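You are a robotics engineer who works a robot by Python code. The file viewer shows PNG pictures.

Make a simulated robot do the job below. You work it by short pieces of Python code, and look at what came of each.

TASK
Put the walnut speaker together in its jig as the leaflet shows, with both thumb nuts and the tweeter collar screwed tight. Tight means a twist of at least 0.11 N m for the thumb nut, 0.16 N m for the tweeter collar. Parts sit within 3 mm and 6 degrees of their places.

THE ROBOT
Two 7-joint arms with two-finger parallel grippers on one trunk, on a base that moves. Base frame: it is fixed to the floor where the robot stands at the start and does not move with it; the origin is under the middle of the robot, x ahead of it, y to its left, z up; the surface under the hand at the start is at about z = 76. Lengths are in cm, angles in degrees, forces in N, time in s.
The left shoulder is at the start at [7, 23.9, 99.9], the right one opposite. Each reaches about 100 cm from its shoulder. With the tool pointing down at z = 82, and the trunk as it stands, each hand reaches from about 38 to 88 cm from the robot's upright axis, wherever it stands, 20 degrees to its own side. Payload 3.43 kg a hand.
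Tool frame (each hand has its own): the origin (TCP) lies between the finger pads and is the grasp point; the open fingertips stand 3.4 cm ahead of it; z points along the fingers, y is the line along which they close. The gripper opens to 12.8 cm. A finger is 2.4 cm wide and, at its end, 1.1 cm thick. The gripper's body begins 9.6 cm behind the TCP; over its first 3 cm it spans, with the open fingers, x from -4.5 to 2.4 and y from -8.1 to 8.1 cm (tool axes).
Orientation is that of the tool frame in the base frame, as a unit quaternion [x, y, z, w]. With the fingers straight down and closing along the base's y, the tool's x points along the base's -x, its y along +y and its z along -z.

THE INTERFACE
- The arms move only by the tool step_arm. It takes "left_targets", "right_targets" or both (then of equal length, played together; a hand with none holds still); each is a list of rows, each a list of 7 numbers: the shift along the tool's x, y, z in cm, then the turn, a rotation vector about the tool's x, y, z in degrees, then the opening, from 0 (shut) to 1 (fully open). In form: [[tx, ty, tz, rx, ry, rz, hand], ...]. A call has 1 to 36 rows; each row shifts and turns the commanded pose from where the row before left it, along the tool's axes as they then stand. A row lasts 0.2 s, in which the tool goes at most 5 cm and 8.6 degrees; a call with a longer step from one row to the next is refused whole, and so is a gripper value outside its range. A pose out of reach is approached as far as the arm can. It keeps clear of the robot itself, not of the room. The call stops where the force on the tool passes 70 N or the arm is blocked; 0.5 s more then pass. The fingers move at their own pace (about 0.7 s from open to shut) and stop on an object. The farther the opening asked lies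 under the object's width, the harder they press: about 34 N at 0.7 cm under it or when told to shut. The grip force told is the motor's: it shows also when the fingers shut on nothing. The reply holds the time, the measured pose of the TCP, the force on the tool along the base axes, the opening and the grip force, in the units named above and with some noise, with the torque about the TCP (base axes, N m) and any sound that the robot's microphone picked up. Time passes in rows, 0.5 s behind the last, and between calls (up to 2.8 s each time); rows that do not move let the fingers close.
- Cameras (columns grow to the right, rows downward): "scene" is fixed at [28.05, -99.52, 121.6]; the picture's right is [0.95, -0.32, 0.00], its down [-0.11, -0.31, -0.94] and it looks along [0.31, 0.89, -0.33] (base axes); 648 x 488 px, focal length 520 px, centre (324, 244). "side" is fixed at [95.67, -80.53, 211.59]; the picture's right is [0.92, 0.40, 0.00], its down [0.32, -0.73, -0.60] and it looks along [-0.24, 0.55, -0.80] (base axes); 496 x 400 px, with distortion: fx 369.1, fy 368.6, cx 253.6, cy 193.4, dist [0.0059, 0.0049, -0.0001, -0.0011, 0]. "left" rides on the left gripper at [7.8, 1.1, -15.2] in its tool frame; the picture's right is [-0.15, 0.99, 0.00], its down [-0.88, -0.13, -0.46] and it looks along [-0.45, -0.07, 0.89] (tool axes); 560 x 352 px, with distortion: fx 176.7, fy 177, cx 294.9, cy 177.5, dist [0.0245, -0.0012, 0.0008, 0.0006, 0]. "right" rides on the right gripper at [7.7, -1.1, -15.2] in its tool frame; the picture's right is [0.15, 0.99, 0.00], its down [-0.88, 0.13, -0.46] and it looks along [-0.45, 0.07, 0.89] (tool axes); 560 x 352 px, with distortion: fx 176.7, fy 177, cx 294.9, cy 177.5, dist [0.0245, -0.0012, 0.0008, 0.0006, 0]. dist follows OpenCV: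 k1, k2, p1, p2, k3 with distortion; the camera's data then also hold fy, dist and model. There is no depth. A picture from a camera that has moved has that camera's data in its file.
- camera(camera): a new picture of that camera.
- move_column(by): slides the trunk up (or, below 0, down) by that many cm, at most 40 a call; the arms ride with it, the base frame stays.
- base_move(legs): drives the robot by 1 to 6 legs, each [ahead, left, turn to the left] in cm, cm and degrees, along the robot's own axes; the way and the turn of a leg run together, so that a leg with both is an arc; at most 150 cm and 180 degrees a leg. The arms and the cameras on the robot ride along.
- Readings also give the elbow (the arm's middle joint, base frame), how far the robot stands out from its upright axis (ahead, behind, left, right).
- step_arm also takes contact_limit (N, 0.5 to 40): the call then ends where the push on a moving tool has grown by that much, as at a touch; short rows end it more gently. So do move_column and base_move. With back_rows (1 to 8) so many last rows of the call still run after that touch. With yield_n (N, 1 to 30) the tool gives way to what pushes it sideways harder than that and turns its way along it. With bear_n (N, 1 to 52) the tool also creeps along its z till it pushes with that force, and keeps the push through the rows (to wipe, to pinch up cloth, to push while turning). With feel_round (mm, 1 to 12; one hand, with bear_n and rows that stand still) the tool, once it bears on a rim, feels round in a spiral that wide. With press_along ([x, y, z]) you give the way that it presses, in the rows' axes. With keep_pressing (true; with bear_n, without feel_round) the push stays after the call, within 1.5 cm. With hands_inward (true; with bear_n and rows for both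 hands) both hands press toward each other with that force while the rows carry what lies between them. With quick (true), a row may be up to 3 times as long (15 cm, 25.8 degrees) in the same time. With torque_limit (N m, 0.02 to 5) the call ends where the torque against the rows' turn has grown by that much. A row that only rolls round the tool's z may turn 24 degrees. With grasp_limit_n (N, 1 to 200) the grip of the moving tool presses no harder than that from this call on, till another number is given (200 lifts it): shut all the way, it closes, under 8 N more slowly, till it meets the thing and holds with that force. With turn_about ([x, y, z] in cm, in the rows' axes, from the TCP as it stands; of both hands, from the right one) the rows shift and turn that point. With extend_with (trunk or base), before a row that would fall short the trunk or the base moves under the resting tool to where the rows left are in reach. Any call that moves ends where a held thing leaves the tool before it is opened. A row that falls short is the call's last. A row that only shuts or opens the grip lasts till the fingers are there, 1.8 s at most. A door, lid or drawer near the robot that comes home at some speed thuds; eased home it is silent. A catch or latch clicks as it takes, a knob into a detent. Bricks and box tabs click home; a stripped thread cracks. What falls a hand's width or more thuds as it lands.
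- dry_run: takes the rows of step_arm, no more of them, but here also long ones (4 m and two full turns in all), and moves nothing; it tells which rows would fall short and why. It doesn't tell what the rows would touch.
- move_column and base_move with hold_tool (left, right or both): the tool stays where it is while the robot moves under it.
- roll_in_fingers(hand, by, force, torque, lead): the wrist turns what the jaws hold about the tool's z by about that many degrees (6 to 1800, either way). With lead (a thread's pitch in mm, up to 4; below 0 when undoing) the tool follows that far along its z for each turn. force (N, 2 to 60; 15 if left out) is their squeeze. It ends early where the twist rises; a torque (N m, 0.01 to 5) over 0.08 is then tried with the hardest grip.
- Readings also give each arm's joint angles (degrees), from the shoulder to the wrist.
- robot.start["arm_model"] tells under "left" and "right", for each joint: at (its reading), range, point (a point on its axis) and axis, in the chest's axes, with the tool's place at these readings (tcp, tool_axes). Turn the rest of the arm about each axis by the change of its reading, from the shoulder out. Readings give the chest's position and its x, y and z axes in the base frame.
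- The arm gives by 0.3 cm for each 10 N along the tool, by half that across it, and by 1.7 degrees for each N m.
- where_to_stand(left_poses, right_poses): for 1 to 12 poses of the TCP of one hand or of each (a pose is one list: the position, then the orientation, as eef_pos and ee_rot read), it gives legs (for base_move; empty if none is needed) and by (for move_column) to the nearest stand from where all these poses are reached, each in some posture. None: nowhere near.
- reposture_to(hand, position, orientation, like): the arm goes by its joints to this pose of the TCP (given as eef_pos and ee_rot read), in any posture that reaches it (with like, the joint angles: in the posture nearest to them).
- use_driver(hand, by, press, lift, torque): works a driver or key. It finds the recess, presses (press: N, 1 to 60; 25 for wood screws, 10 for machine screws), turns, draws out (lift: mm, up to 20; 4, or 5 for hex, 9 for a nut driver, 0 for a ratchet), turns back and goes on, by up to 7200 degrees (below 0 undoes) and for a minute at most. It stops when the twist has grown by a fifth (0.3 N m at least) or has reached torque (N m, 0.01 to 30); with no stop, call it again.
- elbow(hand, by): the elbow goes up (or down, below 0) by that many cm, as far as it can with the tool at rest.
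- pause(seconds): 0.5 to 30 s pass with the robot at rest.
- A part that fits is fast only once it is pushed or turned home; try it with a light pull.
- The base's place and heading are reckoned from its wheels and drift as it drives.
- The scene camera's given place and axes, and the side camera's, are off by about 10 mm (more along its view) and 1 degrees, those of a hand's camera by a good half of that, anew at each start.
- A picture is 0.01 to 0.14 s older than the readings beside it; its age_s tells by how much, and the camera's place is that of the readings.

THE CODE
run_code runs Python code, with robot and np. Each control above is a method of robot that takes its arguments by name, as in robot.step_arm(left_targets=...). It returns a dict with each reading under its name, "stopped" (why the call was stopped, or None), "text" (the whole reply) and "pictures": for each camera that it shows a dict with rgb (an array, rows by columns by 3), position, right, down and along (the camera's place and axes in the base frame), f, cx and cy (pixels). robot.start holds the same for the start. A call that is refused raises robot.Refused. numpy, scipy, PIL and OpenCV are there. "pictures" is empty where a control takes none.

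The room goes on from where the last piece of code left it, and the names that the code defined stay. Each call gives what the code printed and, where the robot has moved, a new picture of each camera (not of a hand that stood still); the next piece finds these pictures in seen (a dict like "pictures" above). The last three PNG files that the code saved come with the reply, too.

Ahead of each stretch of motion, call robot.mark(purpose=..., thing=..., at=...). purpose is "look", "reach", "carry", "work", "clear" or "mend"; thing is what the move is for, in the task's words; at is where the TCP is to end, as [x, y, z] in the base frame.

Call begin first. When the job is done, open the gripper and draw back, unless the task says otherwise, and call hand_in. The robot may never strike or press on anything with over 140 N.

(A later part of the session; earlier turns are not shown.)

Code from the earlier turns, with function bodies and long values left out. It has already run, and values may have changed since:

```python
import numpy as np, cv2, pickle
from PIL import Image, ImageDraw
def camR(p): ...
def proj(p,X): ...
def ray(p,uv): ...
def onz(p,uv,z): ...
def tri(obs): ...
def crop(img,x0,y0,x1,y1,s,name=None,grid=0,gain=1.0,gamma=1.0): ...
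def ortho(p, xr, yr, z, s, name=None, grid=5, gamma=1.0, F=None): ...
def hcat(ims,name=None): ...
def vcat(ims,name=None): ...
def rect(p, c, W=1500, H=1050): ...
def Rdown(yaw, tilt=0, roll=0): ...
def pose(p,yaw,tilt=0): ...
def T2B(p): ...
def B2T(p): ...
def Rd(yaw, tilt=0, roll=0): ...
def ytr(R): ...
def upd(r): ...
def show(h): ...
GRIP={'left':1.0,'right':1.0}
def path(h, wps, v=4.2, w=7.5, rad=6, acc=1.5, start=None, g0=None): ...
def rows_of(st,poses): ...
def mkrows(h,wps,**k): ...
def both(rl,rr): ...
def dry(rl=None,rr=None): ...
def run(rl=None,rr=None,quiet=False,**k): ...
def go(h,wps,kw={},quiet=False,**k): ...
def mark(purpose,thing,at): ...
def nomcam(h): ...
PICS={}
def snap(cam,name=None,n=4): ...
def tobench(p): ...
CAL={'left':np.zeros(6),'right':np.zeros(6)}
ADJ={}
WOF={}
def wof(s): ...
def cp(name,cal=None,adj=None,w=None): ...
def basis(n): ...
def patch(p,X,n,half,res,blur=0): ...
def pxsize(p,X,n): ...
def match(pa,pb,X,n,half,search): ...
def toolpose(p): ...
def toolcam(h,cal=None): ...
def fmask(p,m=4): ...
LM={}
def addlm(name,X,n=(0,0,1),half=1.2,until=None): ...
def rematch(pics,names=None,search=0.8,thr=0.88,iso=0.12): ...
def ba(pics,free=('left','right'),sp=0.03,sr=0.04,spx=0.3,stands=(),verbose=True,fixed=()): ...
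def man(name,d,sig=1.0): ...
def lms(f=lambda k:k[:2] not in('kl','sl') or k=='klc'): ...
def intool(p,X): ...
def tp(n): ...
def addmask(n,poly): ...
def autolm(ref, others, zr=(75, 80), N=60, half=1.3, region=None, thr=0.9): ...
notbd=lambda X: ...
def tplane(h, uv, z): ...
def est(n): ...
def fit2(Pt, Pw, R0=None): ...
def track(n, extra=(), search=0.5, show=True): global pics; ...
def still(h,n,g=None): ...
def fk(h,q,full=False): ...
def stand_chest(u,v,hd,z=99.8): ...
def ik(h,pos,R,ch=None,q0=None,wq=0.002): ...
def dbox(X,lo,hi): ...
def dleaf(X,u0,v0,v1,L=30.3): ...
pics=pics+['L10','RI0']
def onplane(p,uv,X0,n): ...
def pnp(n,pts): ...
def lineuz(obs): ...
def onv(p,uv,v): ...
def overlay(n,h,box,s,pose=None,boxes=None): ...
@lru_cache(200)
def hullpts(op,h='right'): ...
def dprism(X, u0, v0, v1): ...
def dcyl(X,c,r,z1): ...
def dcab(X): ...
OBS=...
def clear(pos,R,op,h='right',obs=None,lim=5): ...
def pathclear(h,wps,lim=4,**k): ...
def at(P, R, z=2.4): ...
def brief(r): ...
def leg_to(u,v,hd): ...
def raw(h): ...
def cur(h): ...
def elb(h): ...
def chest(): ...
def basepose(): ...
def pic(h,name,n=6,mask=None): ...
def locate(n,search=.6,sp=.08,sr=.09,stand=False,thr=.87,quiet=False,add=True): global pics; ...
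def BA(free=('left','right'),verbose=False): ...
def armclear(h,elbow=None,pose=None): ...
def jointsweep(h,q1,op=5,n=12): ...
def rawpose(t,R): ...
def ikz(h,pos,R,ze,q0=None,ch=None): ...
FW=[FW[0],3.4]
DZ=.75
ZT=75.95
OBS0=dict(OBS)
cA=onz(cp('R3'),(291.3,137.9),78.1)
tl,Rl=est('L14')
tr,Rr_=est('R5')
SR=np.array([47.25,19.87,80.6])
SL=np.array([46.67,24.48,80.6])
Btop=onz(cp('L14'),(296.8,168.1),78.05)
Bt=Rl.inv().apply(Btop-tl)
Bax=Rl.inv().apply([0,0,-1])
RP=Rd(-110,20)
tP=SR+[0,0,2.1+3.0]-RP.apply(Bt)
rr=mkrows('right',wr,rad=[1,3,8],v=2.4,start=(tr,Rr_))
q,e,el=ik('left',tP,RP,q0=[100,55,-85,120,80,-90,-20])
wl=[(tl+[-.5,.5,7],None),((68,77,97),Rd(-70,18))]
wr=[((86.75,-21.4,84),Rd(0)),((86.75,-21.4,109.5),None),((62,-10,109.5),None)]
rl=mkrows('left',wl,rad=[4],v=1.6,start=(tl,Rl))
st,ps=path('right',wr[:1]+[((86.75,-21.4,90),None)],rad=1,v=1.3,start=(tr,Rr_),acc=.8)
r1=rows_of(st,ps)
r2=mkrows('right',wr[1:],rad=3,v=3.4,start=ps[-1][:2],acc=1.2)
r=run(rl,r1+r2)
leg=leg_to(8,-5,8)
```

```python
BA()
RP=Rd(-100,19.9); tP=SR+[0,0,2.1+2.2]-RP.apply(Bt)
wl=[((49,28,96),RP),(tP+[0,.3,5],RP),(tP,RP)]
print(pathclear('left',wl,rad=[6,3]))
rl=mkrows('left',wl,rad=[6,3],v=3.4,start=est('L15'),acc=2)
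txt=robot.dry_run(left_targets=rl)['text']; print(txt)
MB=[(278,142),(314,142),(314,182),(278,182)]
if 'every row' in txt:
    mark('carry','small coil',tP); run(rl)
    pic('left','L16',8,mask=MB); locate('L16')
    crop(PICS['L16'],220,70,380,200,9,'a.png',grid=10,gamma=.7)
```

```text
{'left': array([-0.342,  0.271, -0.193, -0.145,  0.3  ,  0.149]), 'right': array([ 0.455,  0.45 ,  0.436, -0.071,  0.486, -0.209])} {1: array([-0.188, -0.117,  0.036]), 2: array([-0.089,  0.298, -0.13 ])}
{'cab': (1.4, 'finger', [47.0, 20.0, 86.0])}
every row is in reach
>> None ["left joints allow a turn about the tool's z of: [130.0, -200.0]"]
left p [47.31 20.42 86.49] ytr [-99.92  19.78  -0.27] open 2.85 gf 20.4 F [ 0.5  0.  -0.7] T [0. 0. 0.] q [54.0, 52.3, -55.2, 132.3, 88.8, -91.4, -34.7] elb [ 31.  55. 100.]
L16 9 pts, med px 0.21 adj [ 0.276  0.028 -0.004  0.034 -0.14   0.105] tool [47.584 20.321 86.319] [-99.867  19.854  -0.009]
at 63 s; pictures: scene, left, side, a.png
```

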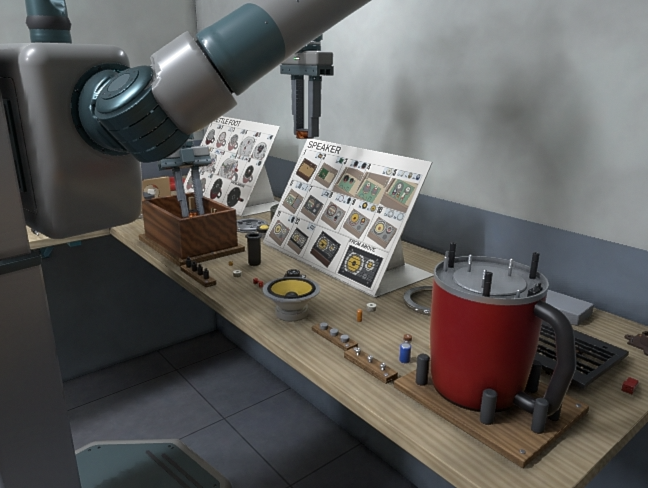

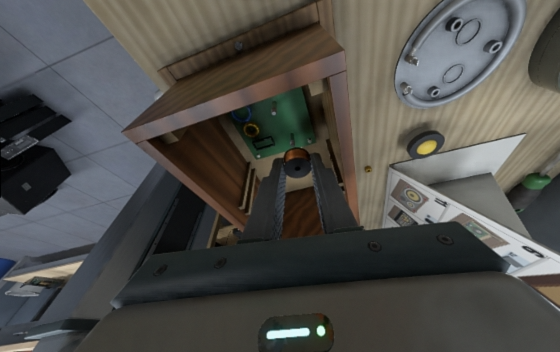

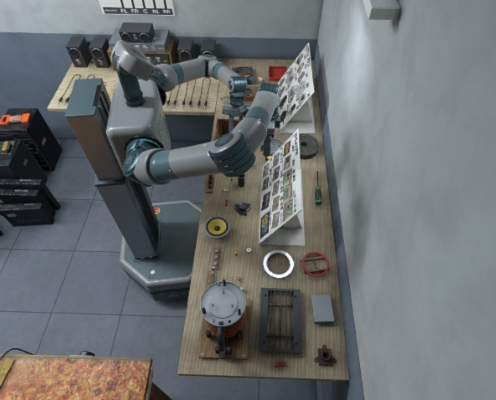

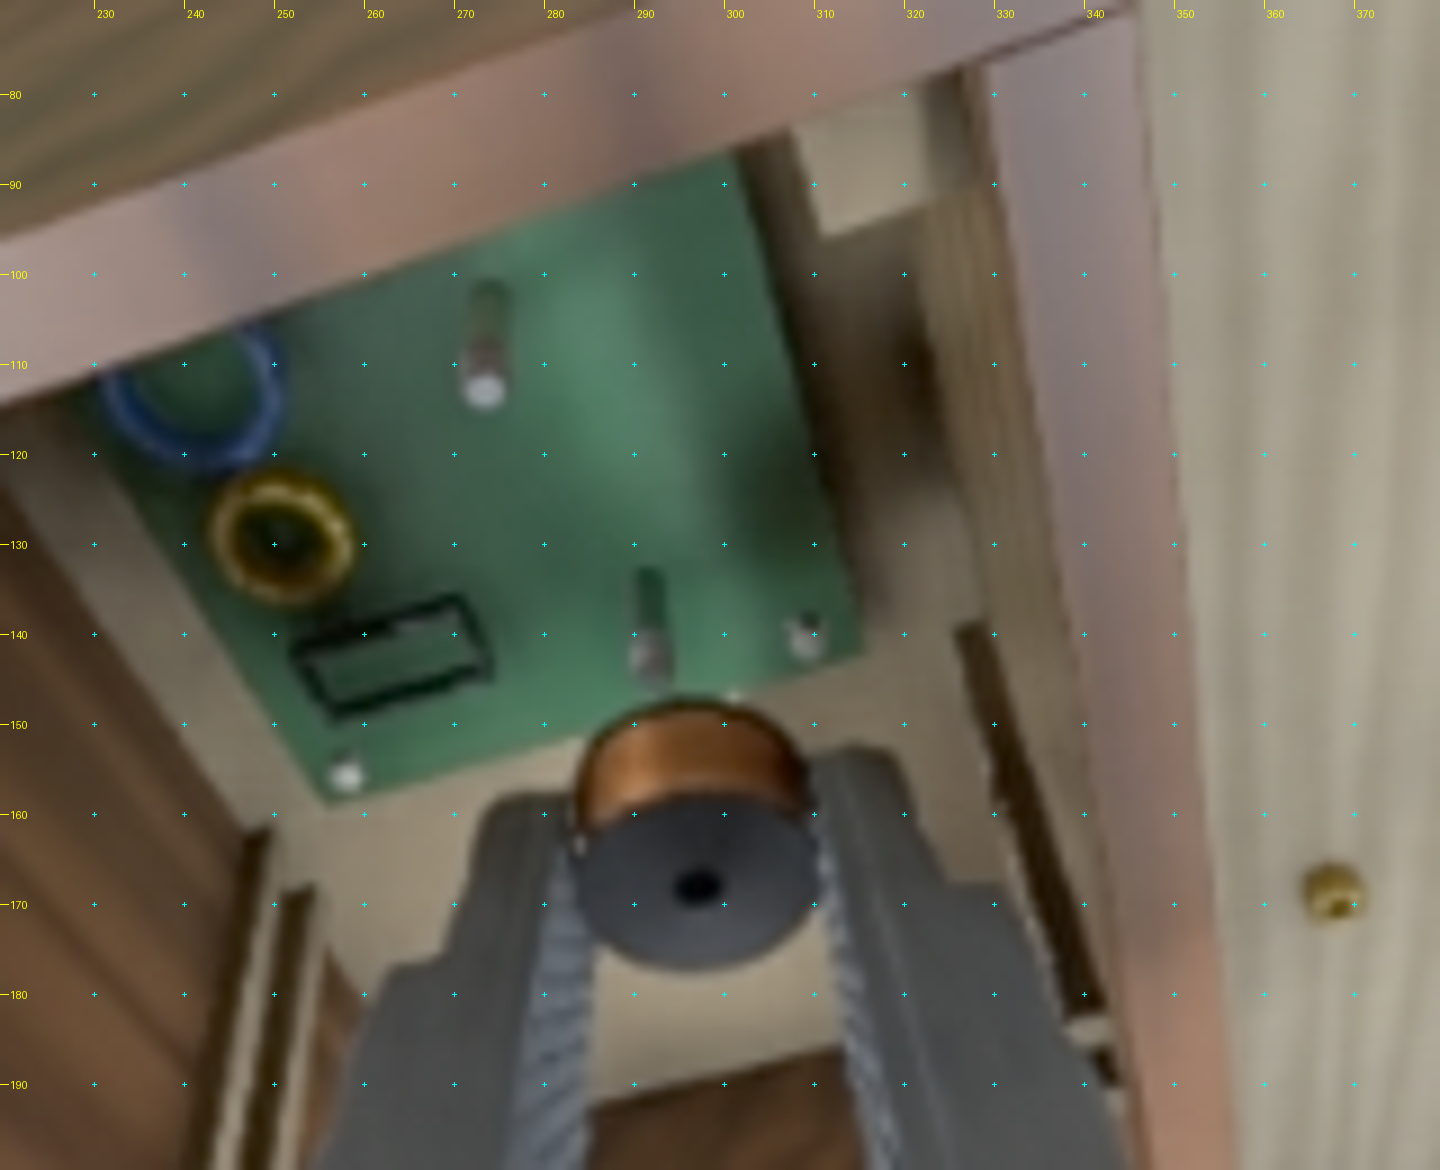

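```python
def tiles(items,s=10,r=12,gamma=.7,name='a.png',per=6):
    ims=[]
    for n,uv in items:
        x,y=int(round(uv[0])),int(round(uv[1])); im=crop(PICS[n],x-r,y-r,x+r,y+r,s,grid=5 if r>8 else 2,gamma=gamma); d=ImageDraw.Draw(im)
        X=(uv[0]-max(x-r,0)+.5)*s; Y=(uv[1]-max(y-r,0)+.5)*s; d.ellipse([X-2,Y-2,X+2,Y+2],outline=(255,0,255)); d.text((3,im.height-12),'%s %.1f %.1f'%(n,uv[0],uv[1]),fill=(255,255,255)); ims.append(im)
    return vcat([hcat(ims[i:i+per]) for i in range(0,len(ims),per)],name)
locate('L9',1.0) if 'stand' in PICS['L9'] or PICS['L9'].setdefault('stand',0)==0 else None
FLo=np.array([52.9,29.42,87.21]); FLi=np.array([51.9,28.44,87.21])
c=cp('L16'); c9=cp('L9')
tiles([('L16',proj(c,X)) for X in(LM['boxNL']['X'],LM['boxNLi']['X'],FLo,FLi,SR,SL)]+[('L9',proj(c9,X)) for X in(LM['boxNL']['X'],LM['boxNLi']['X'],LM['boxFR']['X'],LM['boxFRi']['X'],LM['postFR']['X'])],s=11)
```

```text
L9 9 pts, med px 0.17 adj [-0.07   0.005 -0.033 -0.037 -0.034  0.003] tool [46.943 22.155 81.249] [7.177 0.011 0.016]
at 63 s; pictures: a.png
```

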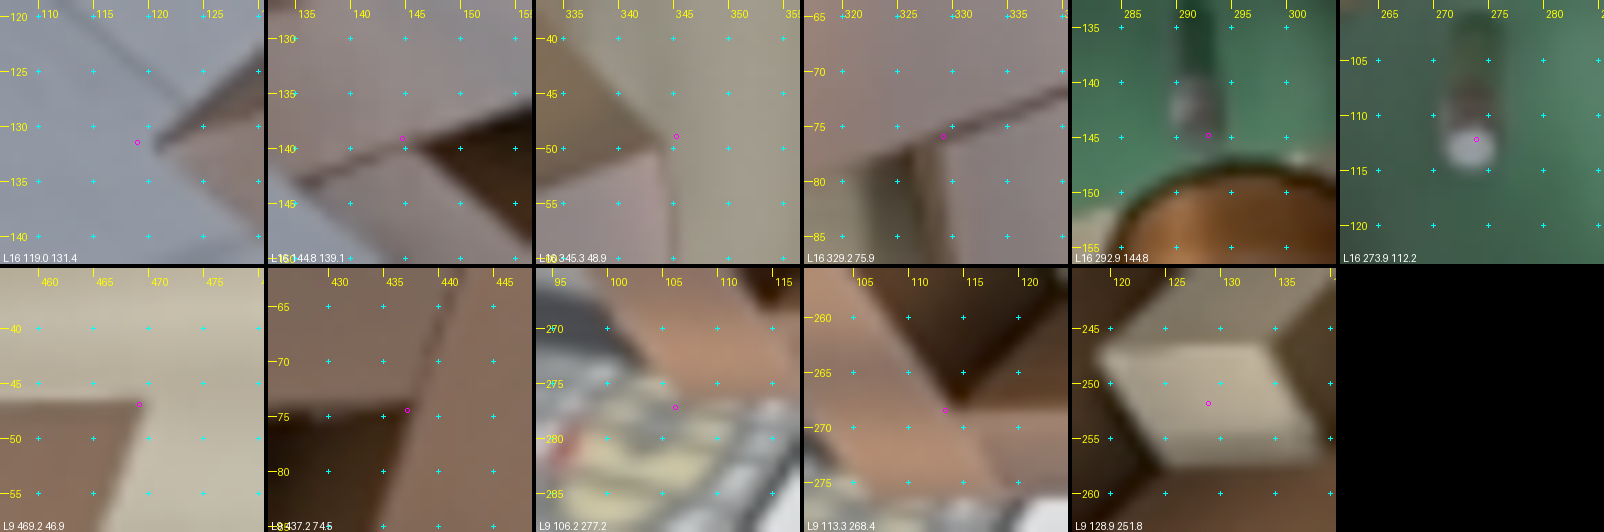

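```python
def addobs(n,**d):
    for k,uv in d.items(): LM[k]['man'][n]=np.array(uv,float)
addobs('L16',boxNL=(120.2,131.8),boxNLi=(146.0,139.8))
addobs('L9',boxNL=(469.8,46.5),boxNLi=(437.7,73.7),boxFR=(106.5,276.7),boxFRi=(114,268.3),postFR=(129,251.9))
man('boxFL',{'L16':(343.9,49.5),'LE0':(293,147.8),'L3':(200,247.5)},2)
man('SL',{'L9':(320.0,168.6),'L10':(297.7,133.0),'L16':(273.3,113.0)})
man('SR',{'L9':(274.5,174.7),'L10':(273,139.8),'L16':(291.9,144.5)})
man('pNR',{'L9':(256.4,114.1),'L10':(258.9,107.5),'L16':(258,155.7)})
man('pFR',{'L10':(268,148),'L16':(309.2,141)})
man('pNL',{'L9':(343.1,112.7),'L10':(305.8,100.2)})
man('ringY',{'L9':(299.5,124.8),'L10':(283.5,110.6),'L16':(250.8,130.0)})
man('ringB',{'L9':(323.6,124.5),'L10':(297.0,108.3)})
BA()
for k in('SL','SR','pNR','pFR','pNL','ringY','ringB','boxNL','boxFL'): print(k,LM[k]['X'],{n:np.round(proj(cp(n),LM[k]['X'])-uv,1).tolist() for n,uv in LM[k]['man'].items()})
tl,Rl=est('L14'); Btop=onz(cp('L14'),(296.8,168.1),78.05); Bt=Rl.inv().apply(Btop-tl); Bax=Rl.inv().apply([0,0,-1]); print(Bt)
t,R=est('L16'); print(t,ytr(R),ADJ['L16'],'coil top',t+R.apply(Bt),'bottom',t+R.apply(Bt+2.1*Bax))
```

```text
{'left': array([-0.333,  0.272, -0.216, -0.14 ,  0.279,  0.147]), 'right': array([ 0.457,  0.467,  0.426, -0.013,  0.481, -0.195])} {1: array([-0.182, -0.112,  0.03 ]), 2: array([ 0.046,  0.307, -0.117])}
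SL [46.545 24.422 80.597] {'L9': [0.1, -0.1], 'L10': [0.0, 0.2], 'L16': [0.1, 0.1]}
SR [47.124 19.827 80.509] {'L9': [0.3, -0.5], 'L10': [0.1, 0.2], 'L16': [0.4, 0.4]}
pNR [41.536 18.242 78.489] {'L9': [-0.0, -0.0], 'L10': [0.2, -0.1], 'L16': [0.1, 0.1]}
pFR [49.081 18.183 78.443] {'L10': [-0.1, 0.1], 'L16': [-0.1, -0.0]}
pNL [41.524 26.561 79.076] {'L9': [-0.0, 0.0], 'L10': [0.0, -0.1]}
ringY [42.62  22.44  78.702] {'L9': [-0.1, 0.2], 'L10': [-0.1, -0.2], 'L16': [-0.1, -0.1]}
ringB [42.663 24.878 78.496] {'L9': [0.0, -0.0], 'L10': [-0.0, 0.1]}
boxNL [37.938 29.535 87.274] {'L3': [0.2, -0.1], 'L2': [-0.6, -0.0], 'LE0': [-0.2, -0.1], 'L5': [-0.1, 0.1], 'L6': [0.0, 0.2], 'L7': [0.1, 0.0], 'L10': [-0.1, -0.2], 'L16': [-0.0, -0.1], 'L9': [0.0, -0.1]}
boxFL [52.997 29.216 86.433] {'L16': [0.0, 0.2], 'LE0': [0.1, -0.0], 'L3': [3.1, 0.9]}
[ 0.053 -0.033  1.675]
[47.565 20.348 86.363] [-99.885  19.898  -0.082] [ 0.153  0.038  0.029  0.002 -0.064  0.05 ] coil top [47.441 19.841 84.77 ] bottom [47.446 19.839 82.67 ]
at 63 s; pictures: none, as the robot has not moved
```

```python
S=onz(cp('L16'),(291.9,144.5),80.56); S=(S+LM['SR']['X'])/2; print(S)
tg=np.array([S[0],S[1],78.0+2.1])-R.apply(Bt)
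mark('carry','small coil',tg)
r=go('left',[(tg+[0,0,3.3],None),(tg-[0,0,.3],None)],start=(t,R),v=.4,rad=.3,acc=1,kw=dict(contact_limit=3))
pic('left','L17',8,mask=MB); t7,R7=locate('L17'); print('coil bottom',t7+R7.apply(Bt+2.1*Bax))
crop(PICS['L17'],240,100,360,200,9,'a.png',grid=10,gamma=.7)
```

```text
[47.115 19.878 80.535]
>> None ["left joints allow a turn about the tool's z of: [130.0, -210.0]"]
left p [47.13 20.54 81.64] ytr [-99.84  19.97  -0.13] open 2.85 gf 20.6 F [ 0.9 -0.8  1.5] T [-0.03  0.06  0.01] q [48.7, 52.8, -57.6, 131.1, 82.6, -87.8, -37.8] elb [29. 55. 97.]
L17 4 pts, med px 0.40 adj [ 0.164  0.063 -0.11   0.039 -0.034  0.082] tool [47.201 20.323 81.579] [-99.833  19.959  -0.174] 
coil bottom [47.076 19.811 77.886]
at 67 s; pictures: scene, left, side, a.png
```

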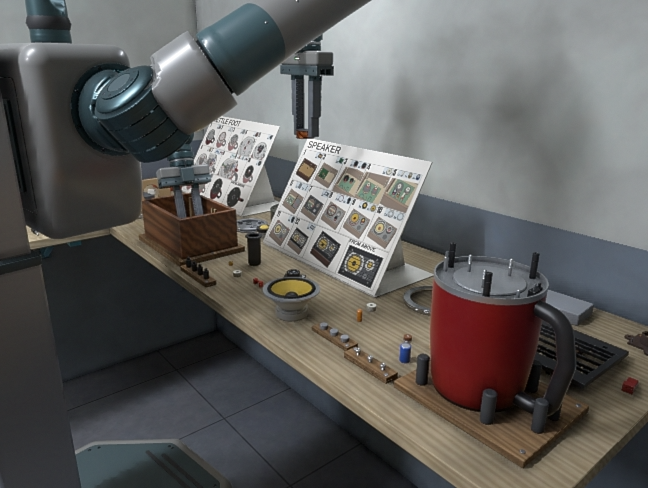

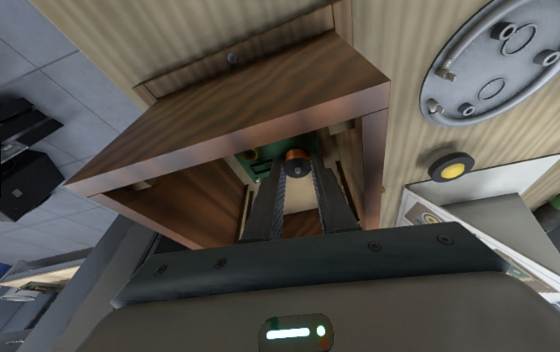

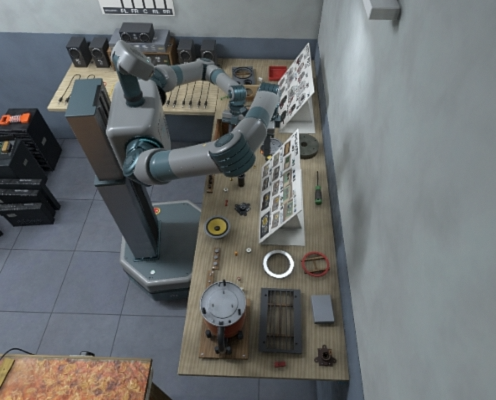

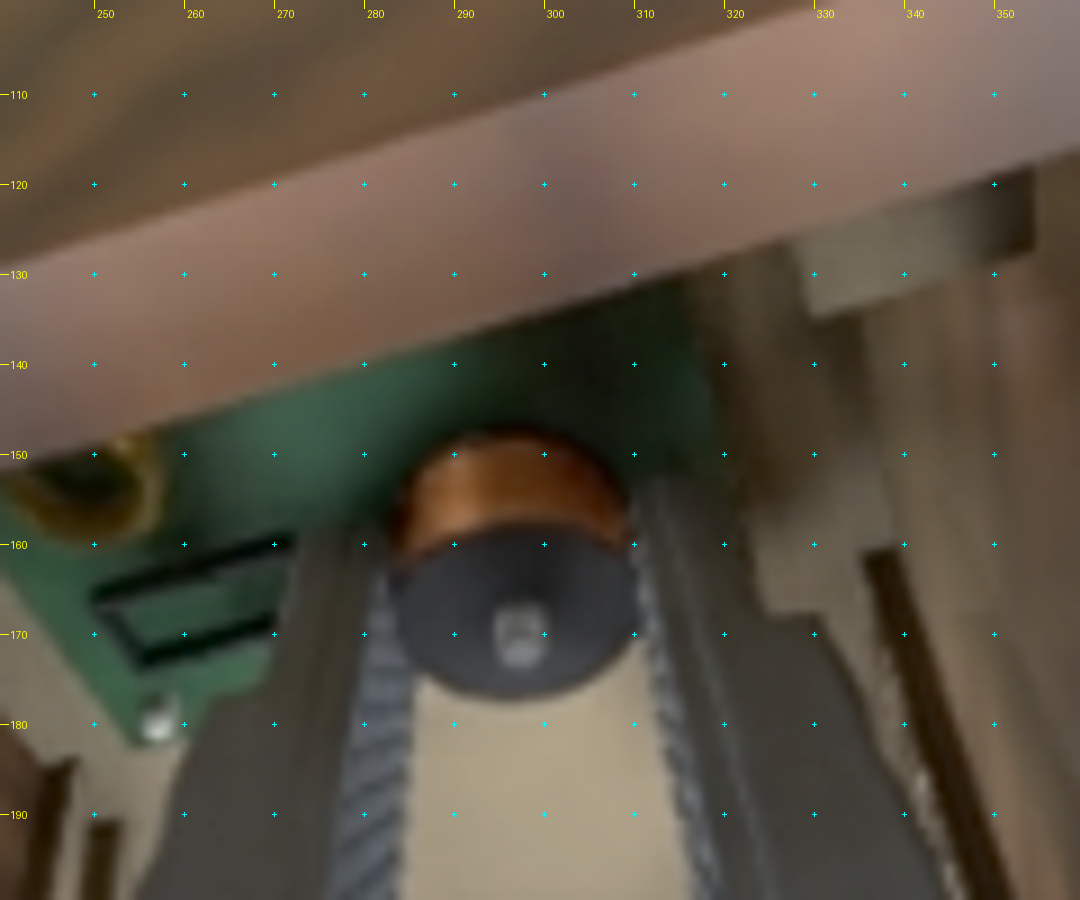

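```python
X=LM['res']['X']; print(X)
tiles([(n,proj(cp(n),X)) for n in('LE0','L1','L2','L3','L11','L15')],s=9,r=15,gamma=1)
crop(PICS['L12'],55,50,125,110,9,'b.png',grid=5)
```

```text
[58.355 74.88  78.311]
at 67 s; pictures: a.png, b.png
```

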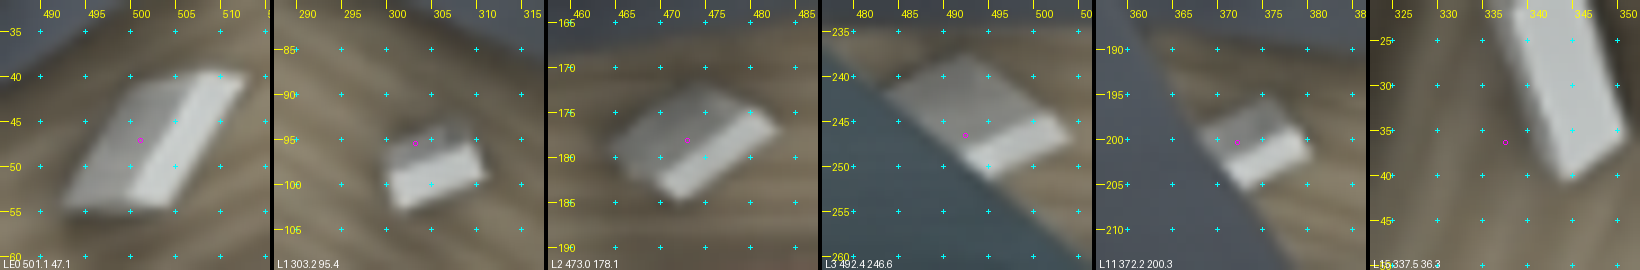

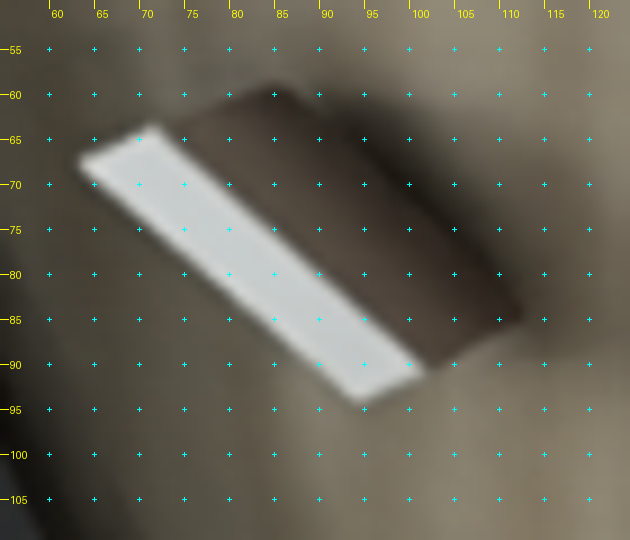

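```python
c=cp('L12'); q4=np.array([(62.7,67.7),(71.7,63.2),(102,91),(94.3,94.7)])
best=min((np.linalg.norm(proj(cp('L1'),onz(c,q4,z).mean(0))-(305.6,99.2)),z) for z in np.arange(77,80,.02)); print(best)
RC=onz(c,q4,best[1]); print(RC,np.linalg.norm(RC-np.roll(RC,1,0),axis=1)); RES=RC.mean(0); d=RC[2]+RC[3]-RC[0]-RC[1]; yres=np.degrees(np.arctan2(d[1],d[0])); print(RES,yres)
tr,Rr_=est('R5'); At=Rr_.inv().apply(onz(cp('R5'),(290.0,165.0),78.02)-tr); print('A in tool',At)
tiles([('R5',(290,165)),('R6',(290,165))],s=14,r=24,gamma=.6,name='b.png')
SL=LM['SL']['X'].copy(); SR=LM['SR']['X'].copy()
t,R=est('L17'); GRIP['left']=.31
wl=[(t+[0,1.5,13],None),((RES[0],RES[1]-8,94),Rd(yres-25,4),.2),((RES[0],RES[1],86),Rd(yres),.2)]
tA=np.array([SL[0]+1.2,SL[1],80.6+2.1+4])-Rd(0).apply(At)
wr=[((52,5,102),Rd(0)),(tA+[0,-1,7],None),(tA,None)]
print(pathclear('left',wl,rad=[4,6],start=(t,R)),pathclear('right',wr,rad=[10,4]))
rl=[[0,0,0,0,0,0,.31]]+mkrows('left',wl,rad=[4,6],v=3.8,start=(t,R)); rr=still('right',6)+mkrows('right',wr,rad=[10,4],v=3.2,start=est('R6'),acc=2)
txt=robot.dry_run(**both(rl,rr)[0])['text']; print(len(rl),len(rr),txt)
```

```text
(np.float64(0.3654203045155265), np.float64(78.15999999999977))
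[[57.697 76.203 78.16 ]
 [58.384 77.051 78.16 ]
 [60.186 75.456 78.16 ]
 [59.551 74.645 78.16 ]] [2.422 1.092 2.407 1.029]
[58.954 75.839 78.16 ] -40.788473736187996
A in tool [0.16  0.082 1.775]
{'table': (2.7, 'finger', [47.0, 20.0, 82.0]), 'cab': (0.3, 'finger', [47.0, 20.0, 82.0])} {'cab': (1.3, 'finger', [48.0, 24.0, 88.0])}
22 23 every row is in reach
at 67 s; pictures: scene, side, b.png
```

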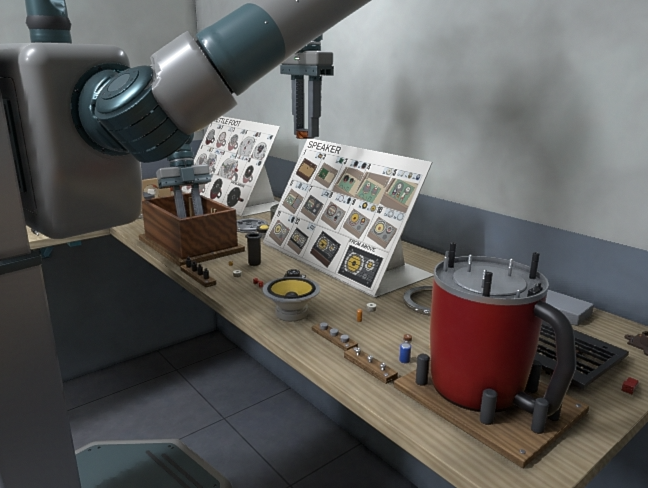

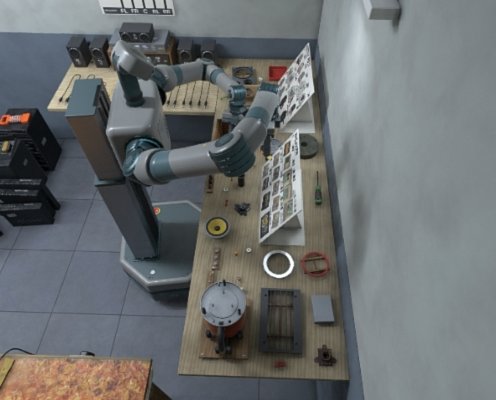

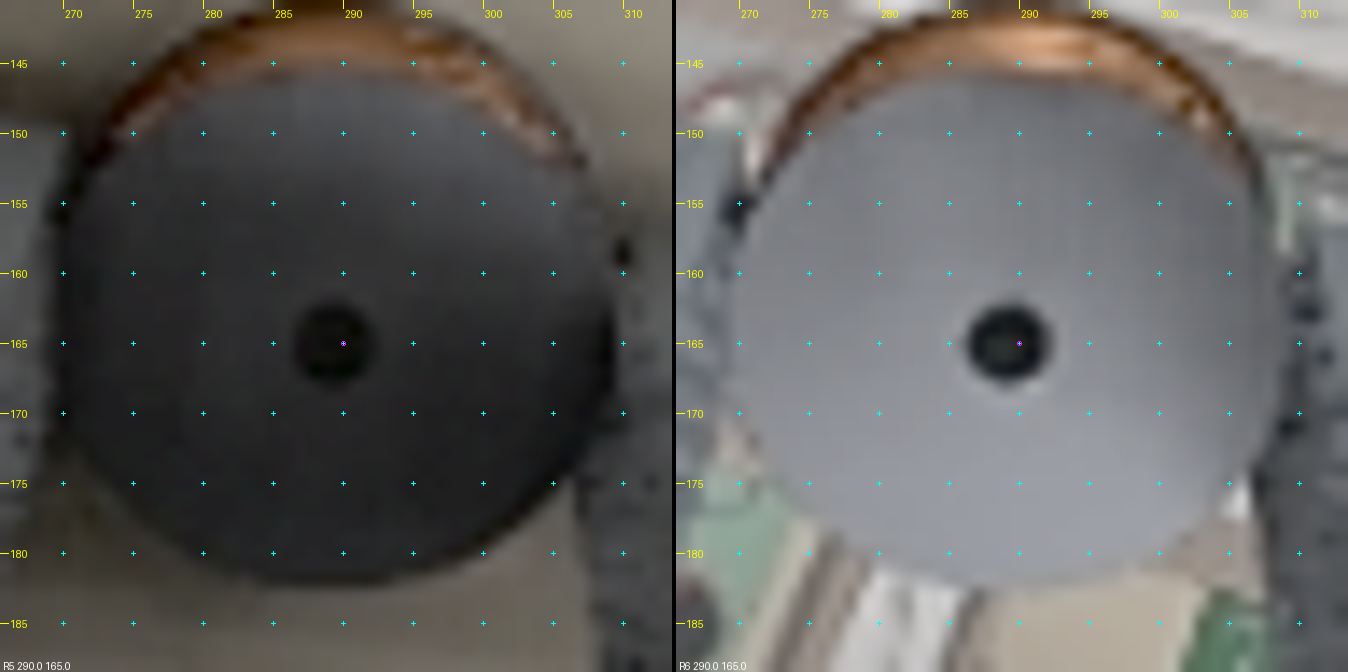

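```python
At=Rr_.inv().apply(onz(cp('R5'),(289.3,165.0),78.02)-tr); print('A in tool',At)
GRIP['left']=.28
wl=[(t+[-.3,1.5,13],None),((RES[0]-3,RES[1]-10,95),Rd(yres-15,4),.2),((RES[0],RES[1],86),Rd(yres),.2)]
RA=Rd(-90); tA=np.array([SL[0],SL[1]-1.6,80.6+2.1+3.2])-RA.apply(At)
wr=[((52,5,102),Rd(-50)),(tA+[0,-1,7],RA),(tA,None)]
print(pathclear('left',wl,rad=[4,6],start=(t,R)),pathclear('right',wr,rad=[10,4]))
rl=[[0,0,0,0,0,0,.28]]+mkrows('left',wl,rad=[4,6],v=3.8,start=(t,R)); rr=still('right',5)+mkrows('right',wr,rad=[10,4],v=3.2,start=est('R6'),acc=2)
txt=robot.dry_run(**both(rl,rr)[0])['text']; print(len(rl),len(rr),txt)
MA=[(265,136),(315,136),(315,186),(265,186)]
if 'every row' in txt:
    mark('clear','small coil',(RES[0],RES[1],86)); run(rl[:5],None,quiet=True)
    mark('carry','large coil',tA); run(rl[5:],rr[5:])
    pic('left','L18'); pic('right','R7',8,mask=MA); locate('L18'); locate('R7')
    crop(PICS['R7'],220,70,380,200,9,'a.png',grid=10,gamma=.7)
```

```text
A in tool [0.149 0.01  1.775]
{'table': (2.7, 'finger', [47.0, 20.0, 82.0]), 'cab': (0.5, 'finger', [47.0, 20.0, 82.0])} {'cab': (1.9, 'finger', [47.0, 23.0, 88.0])}
21 22 every row is in reach
>> None ["left joints allow a turn about the tool's z of: [100.0, -240.0]", "right joints allow a turn about the tool's z of: [50.0, -190.0]"]
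left p [58.91 75.94 86.24] ytr [-40.82   0.17   0.38] open 2.66 gf 0.1 F [ 0.4  1.2 -0.1] T [ 0.01 -0.02 -0.01] q [68.5, 60.9, -54.2, 49.5, 71.1, -95.2, -64.5] elb [ 29.  59. 108.]
right p [46.62 22.92 87.78] ytr [-90.06  -0.16   0.03] open 4.16 gf 20.6 F [-0.7  0.2 -1.5] T [ 0.01 -0.01  0.  ] q [113.0, -18.3, -115.8, 95.5, -67.8, 56.7, 20.2] elb [ 53.  -6. 129.]
L18 9 pts, med px 0.86 adj [-0.023  0.072 -0.027 -0.1    0.015 -0.125] tool [58.876 75.925 86.136] [-41.025   0.261   0.172] 
R7 7 pts, med px 0.31 adj [ 0.007  0.116  0.02   0.089 -0.008  0.043] tool [46.569 22.914 87.75 ] [-89.987  -0.133  -0.082]
at 74 s; pictures: scene, right, left, side, a.png
```

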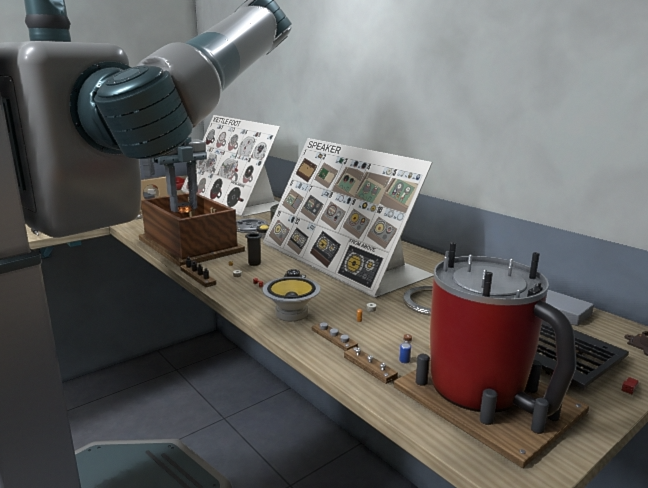

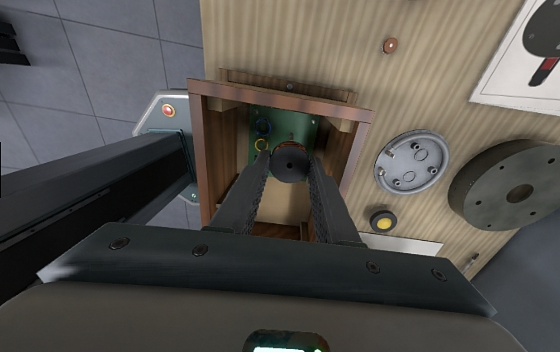

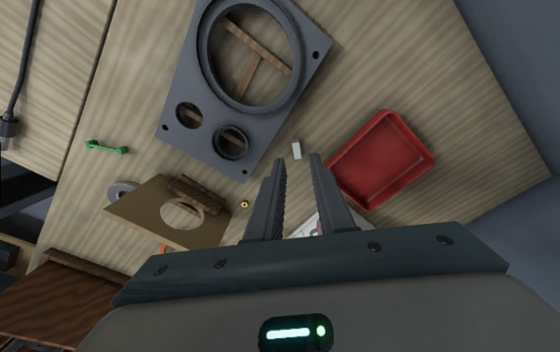

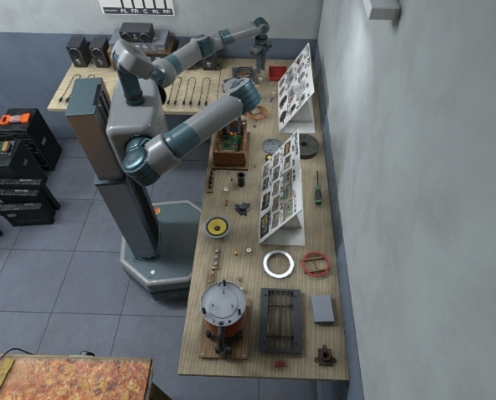

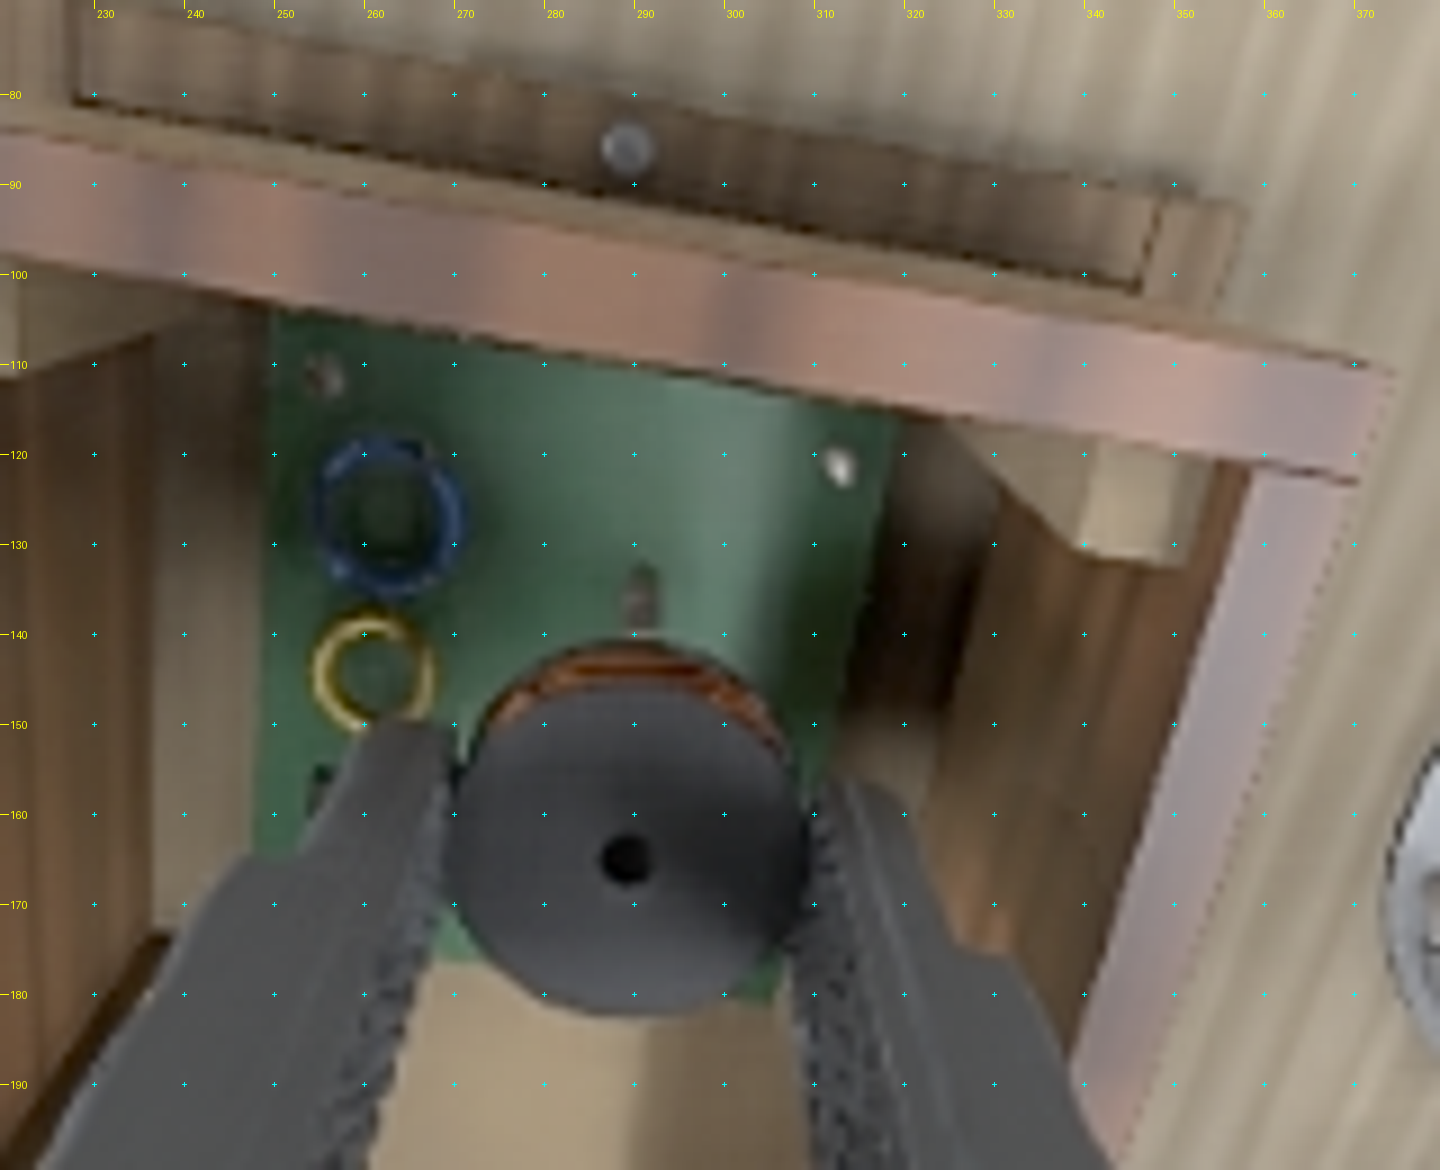

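```python
c=cp('R7'); print(onz(c,(290.4,138.3),80.58),proj(c,SL),proj(c,[SL[0],SL[1],78.0]))
tiles([('R7',proj(c,X)) for X in(LM['boxNL']['X'],LM['boxNLi']['X'],FLo,FLi,SL,LM['ringB']['X'])],s=11)
```

```text
[46.399 24.437 80.58 ] [291.523 138.62 ] [291.75  133.842]
at 74 s; pictures: a.png
```

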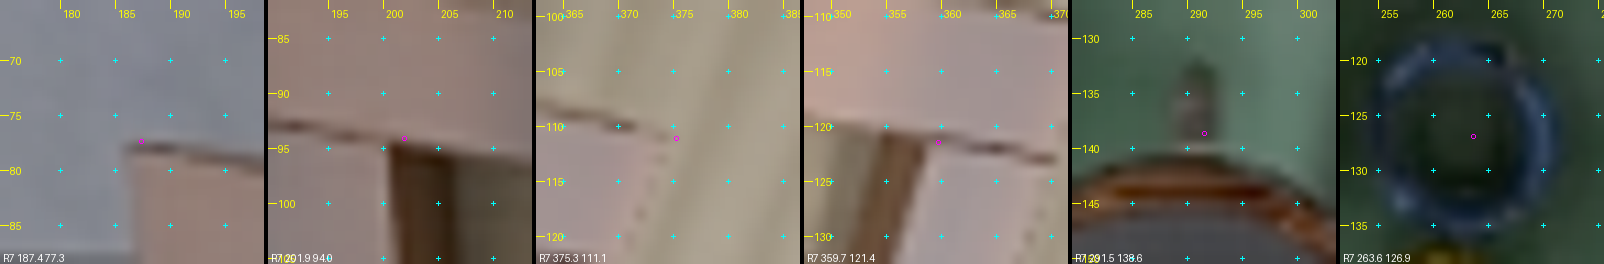

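```python
addobs('R7',boxNL=(186.2,77.8),boxNLi=(200.6,94.4),ringB=(262.7,127.0),SL=(290.5,138.5))
man('boxFLi',{'R7':(358.6,121.4),'L16':(328.7,76.8),'LE0':(286,146.3)},1.5)
LM['boxFL']['man'].pop('L3'); addobs('R7',boxFL=(374.3,111))
LM['boxFL']['X']=FLo.copy()
t,R=locate('R7'); S=onz(cp('R7'),(290.5,138.5),80.58); print(S,SL,LM['boxFLi']['X']); S=(S+SL)/2
tg=np.array([S[0],S[1],78.45+2.07])-R.apply(At)
rr=mkrows('right',[(tg+[0,0,3.4],None),(tg,None)],start=(t,R),v=.4,rad=.5,acc=1)
txt=robot.dry_run(right_targets=rr)['text']; print(txt)
if 'every row' in txt:
    mark('carry','large coil',tg); run(None,rr,contact_limit=3)
    pic('right','R8',8,mask=MA); t8,R8=locate('R8'); print('coil top',t8+R8.apply(At))
    crop(PICS['R8'],240,110,350,200,9,'a.png',grid=10,gamma=.7)
```

```text
R7 13 pts, med px 0.38 adj [ 0.065  0.139 -0.033  0.069 -0.022  0.008] tool [46.627 22.931 87.7  ] [-90.023  -0.113  -0.068] 
[46.474 24.441 80.58 ] [46.545 24.422 80.597] [51.857 28.313 87.025]
every row is in reach
>> None ["right joints allow a turn about the tool's z of: [150.0, -190.0]"]
right p [46.31 24.16 82.15] ytr [-90.06  -0.16   0.03] open 4.16 gf 20.5 F [-0.6  0.8 -1.6] T [-0.03 -0.01  0.  ] q [100.5, -18.3, -113.1, 91.9, -80.2, 63.3, 24.1] elb [ 55.  -6. 120.]
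R8 7 pts, med px 0.42 adj [-0.001  0.095 -0.097  0.075  0.038 -0.012] tool [46.431 24.146 82.147] [-89.993  -0.172  -0.13 ] 
coil top [46.437 24.301 80.372]
at 77 s; pictures: scene, right, side, a.png
```

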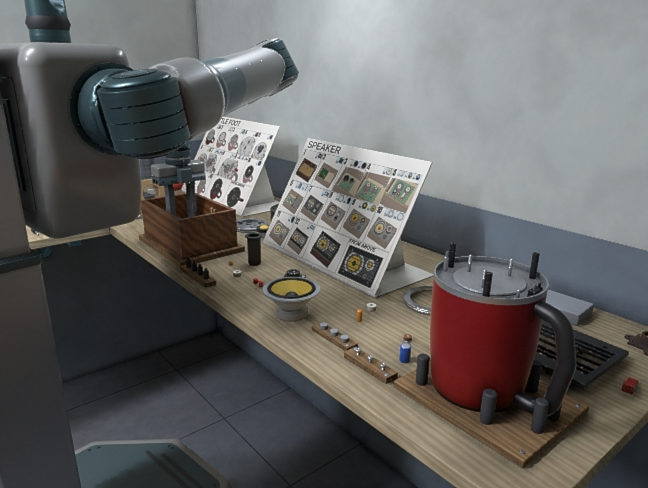

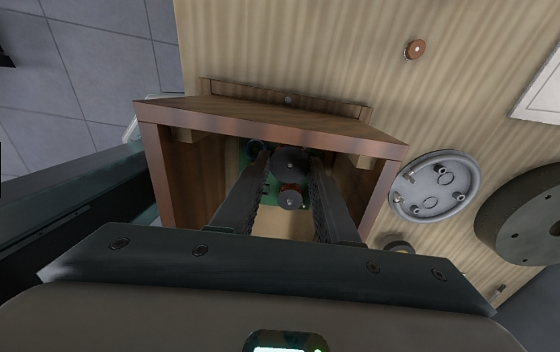

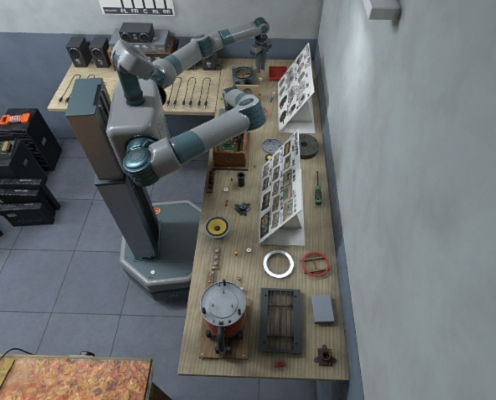

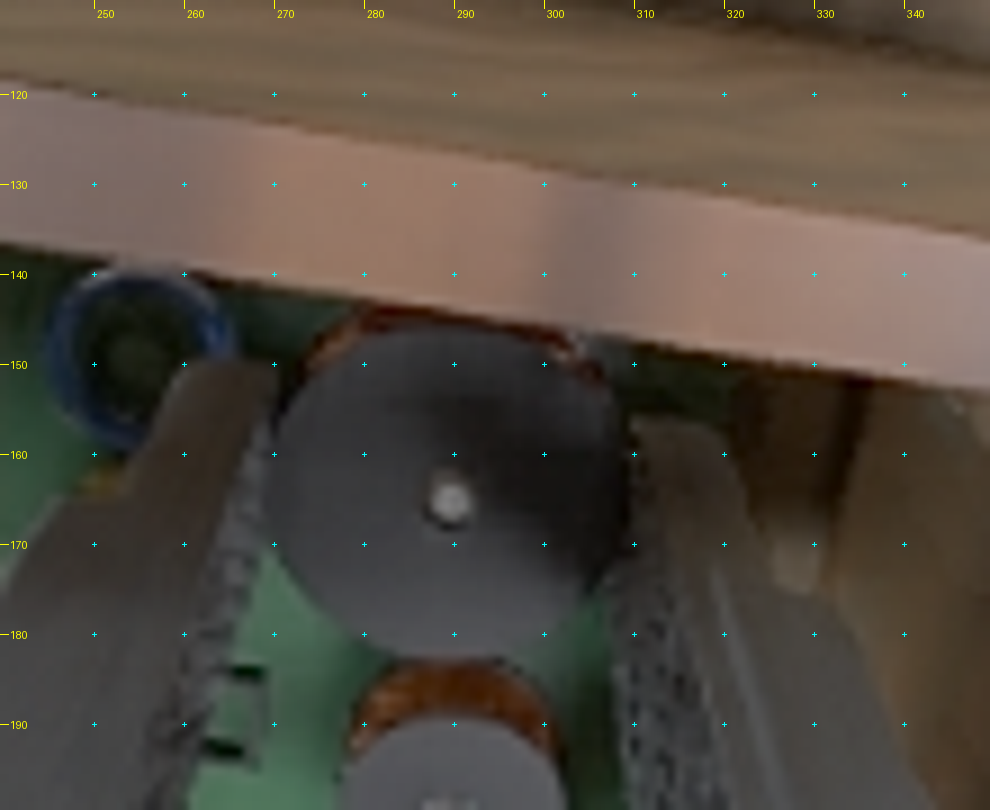

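```python
a=crop(PICS['L18'],280,132,314,168,16,grid=5)
N1=LM['tn1']['X']; print(N1)
b=tiles([(n,proj(cp(n),N1)) for n in('L5','L10','R6','RI0')]+[('SC1',proj(cp('SC1'),N1))],s=12,r=12,gamma=1,name=None,per=3)
hcat([a,b],'a.png')
t,R=est('R8')
wr=[(t+[0,0,11.5],None,.36),((47,2,93),None,.3),((N1[0]+.3,N1[1],85),Rd(-90),.28)]
print(pathclear('right',wr,rad=[3,5],start=(t,R),g0=.37))
rr=mkrows('right',wr,rad=[3,5],start=(t,R),g0=.37,v=3.6); dry(None,rr)
```

```text
[43.744 -7.552 77.157]
{'table': (3.4, 'finger', [46.0, 24.0, 83.0]), 'cab': (1.2, 'finger', [46.0, 24.0, 83.0])}
14 rows: every row is in reach
at 77 s; pictures: scene, side, a.png
```

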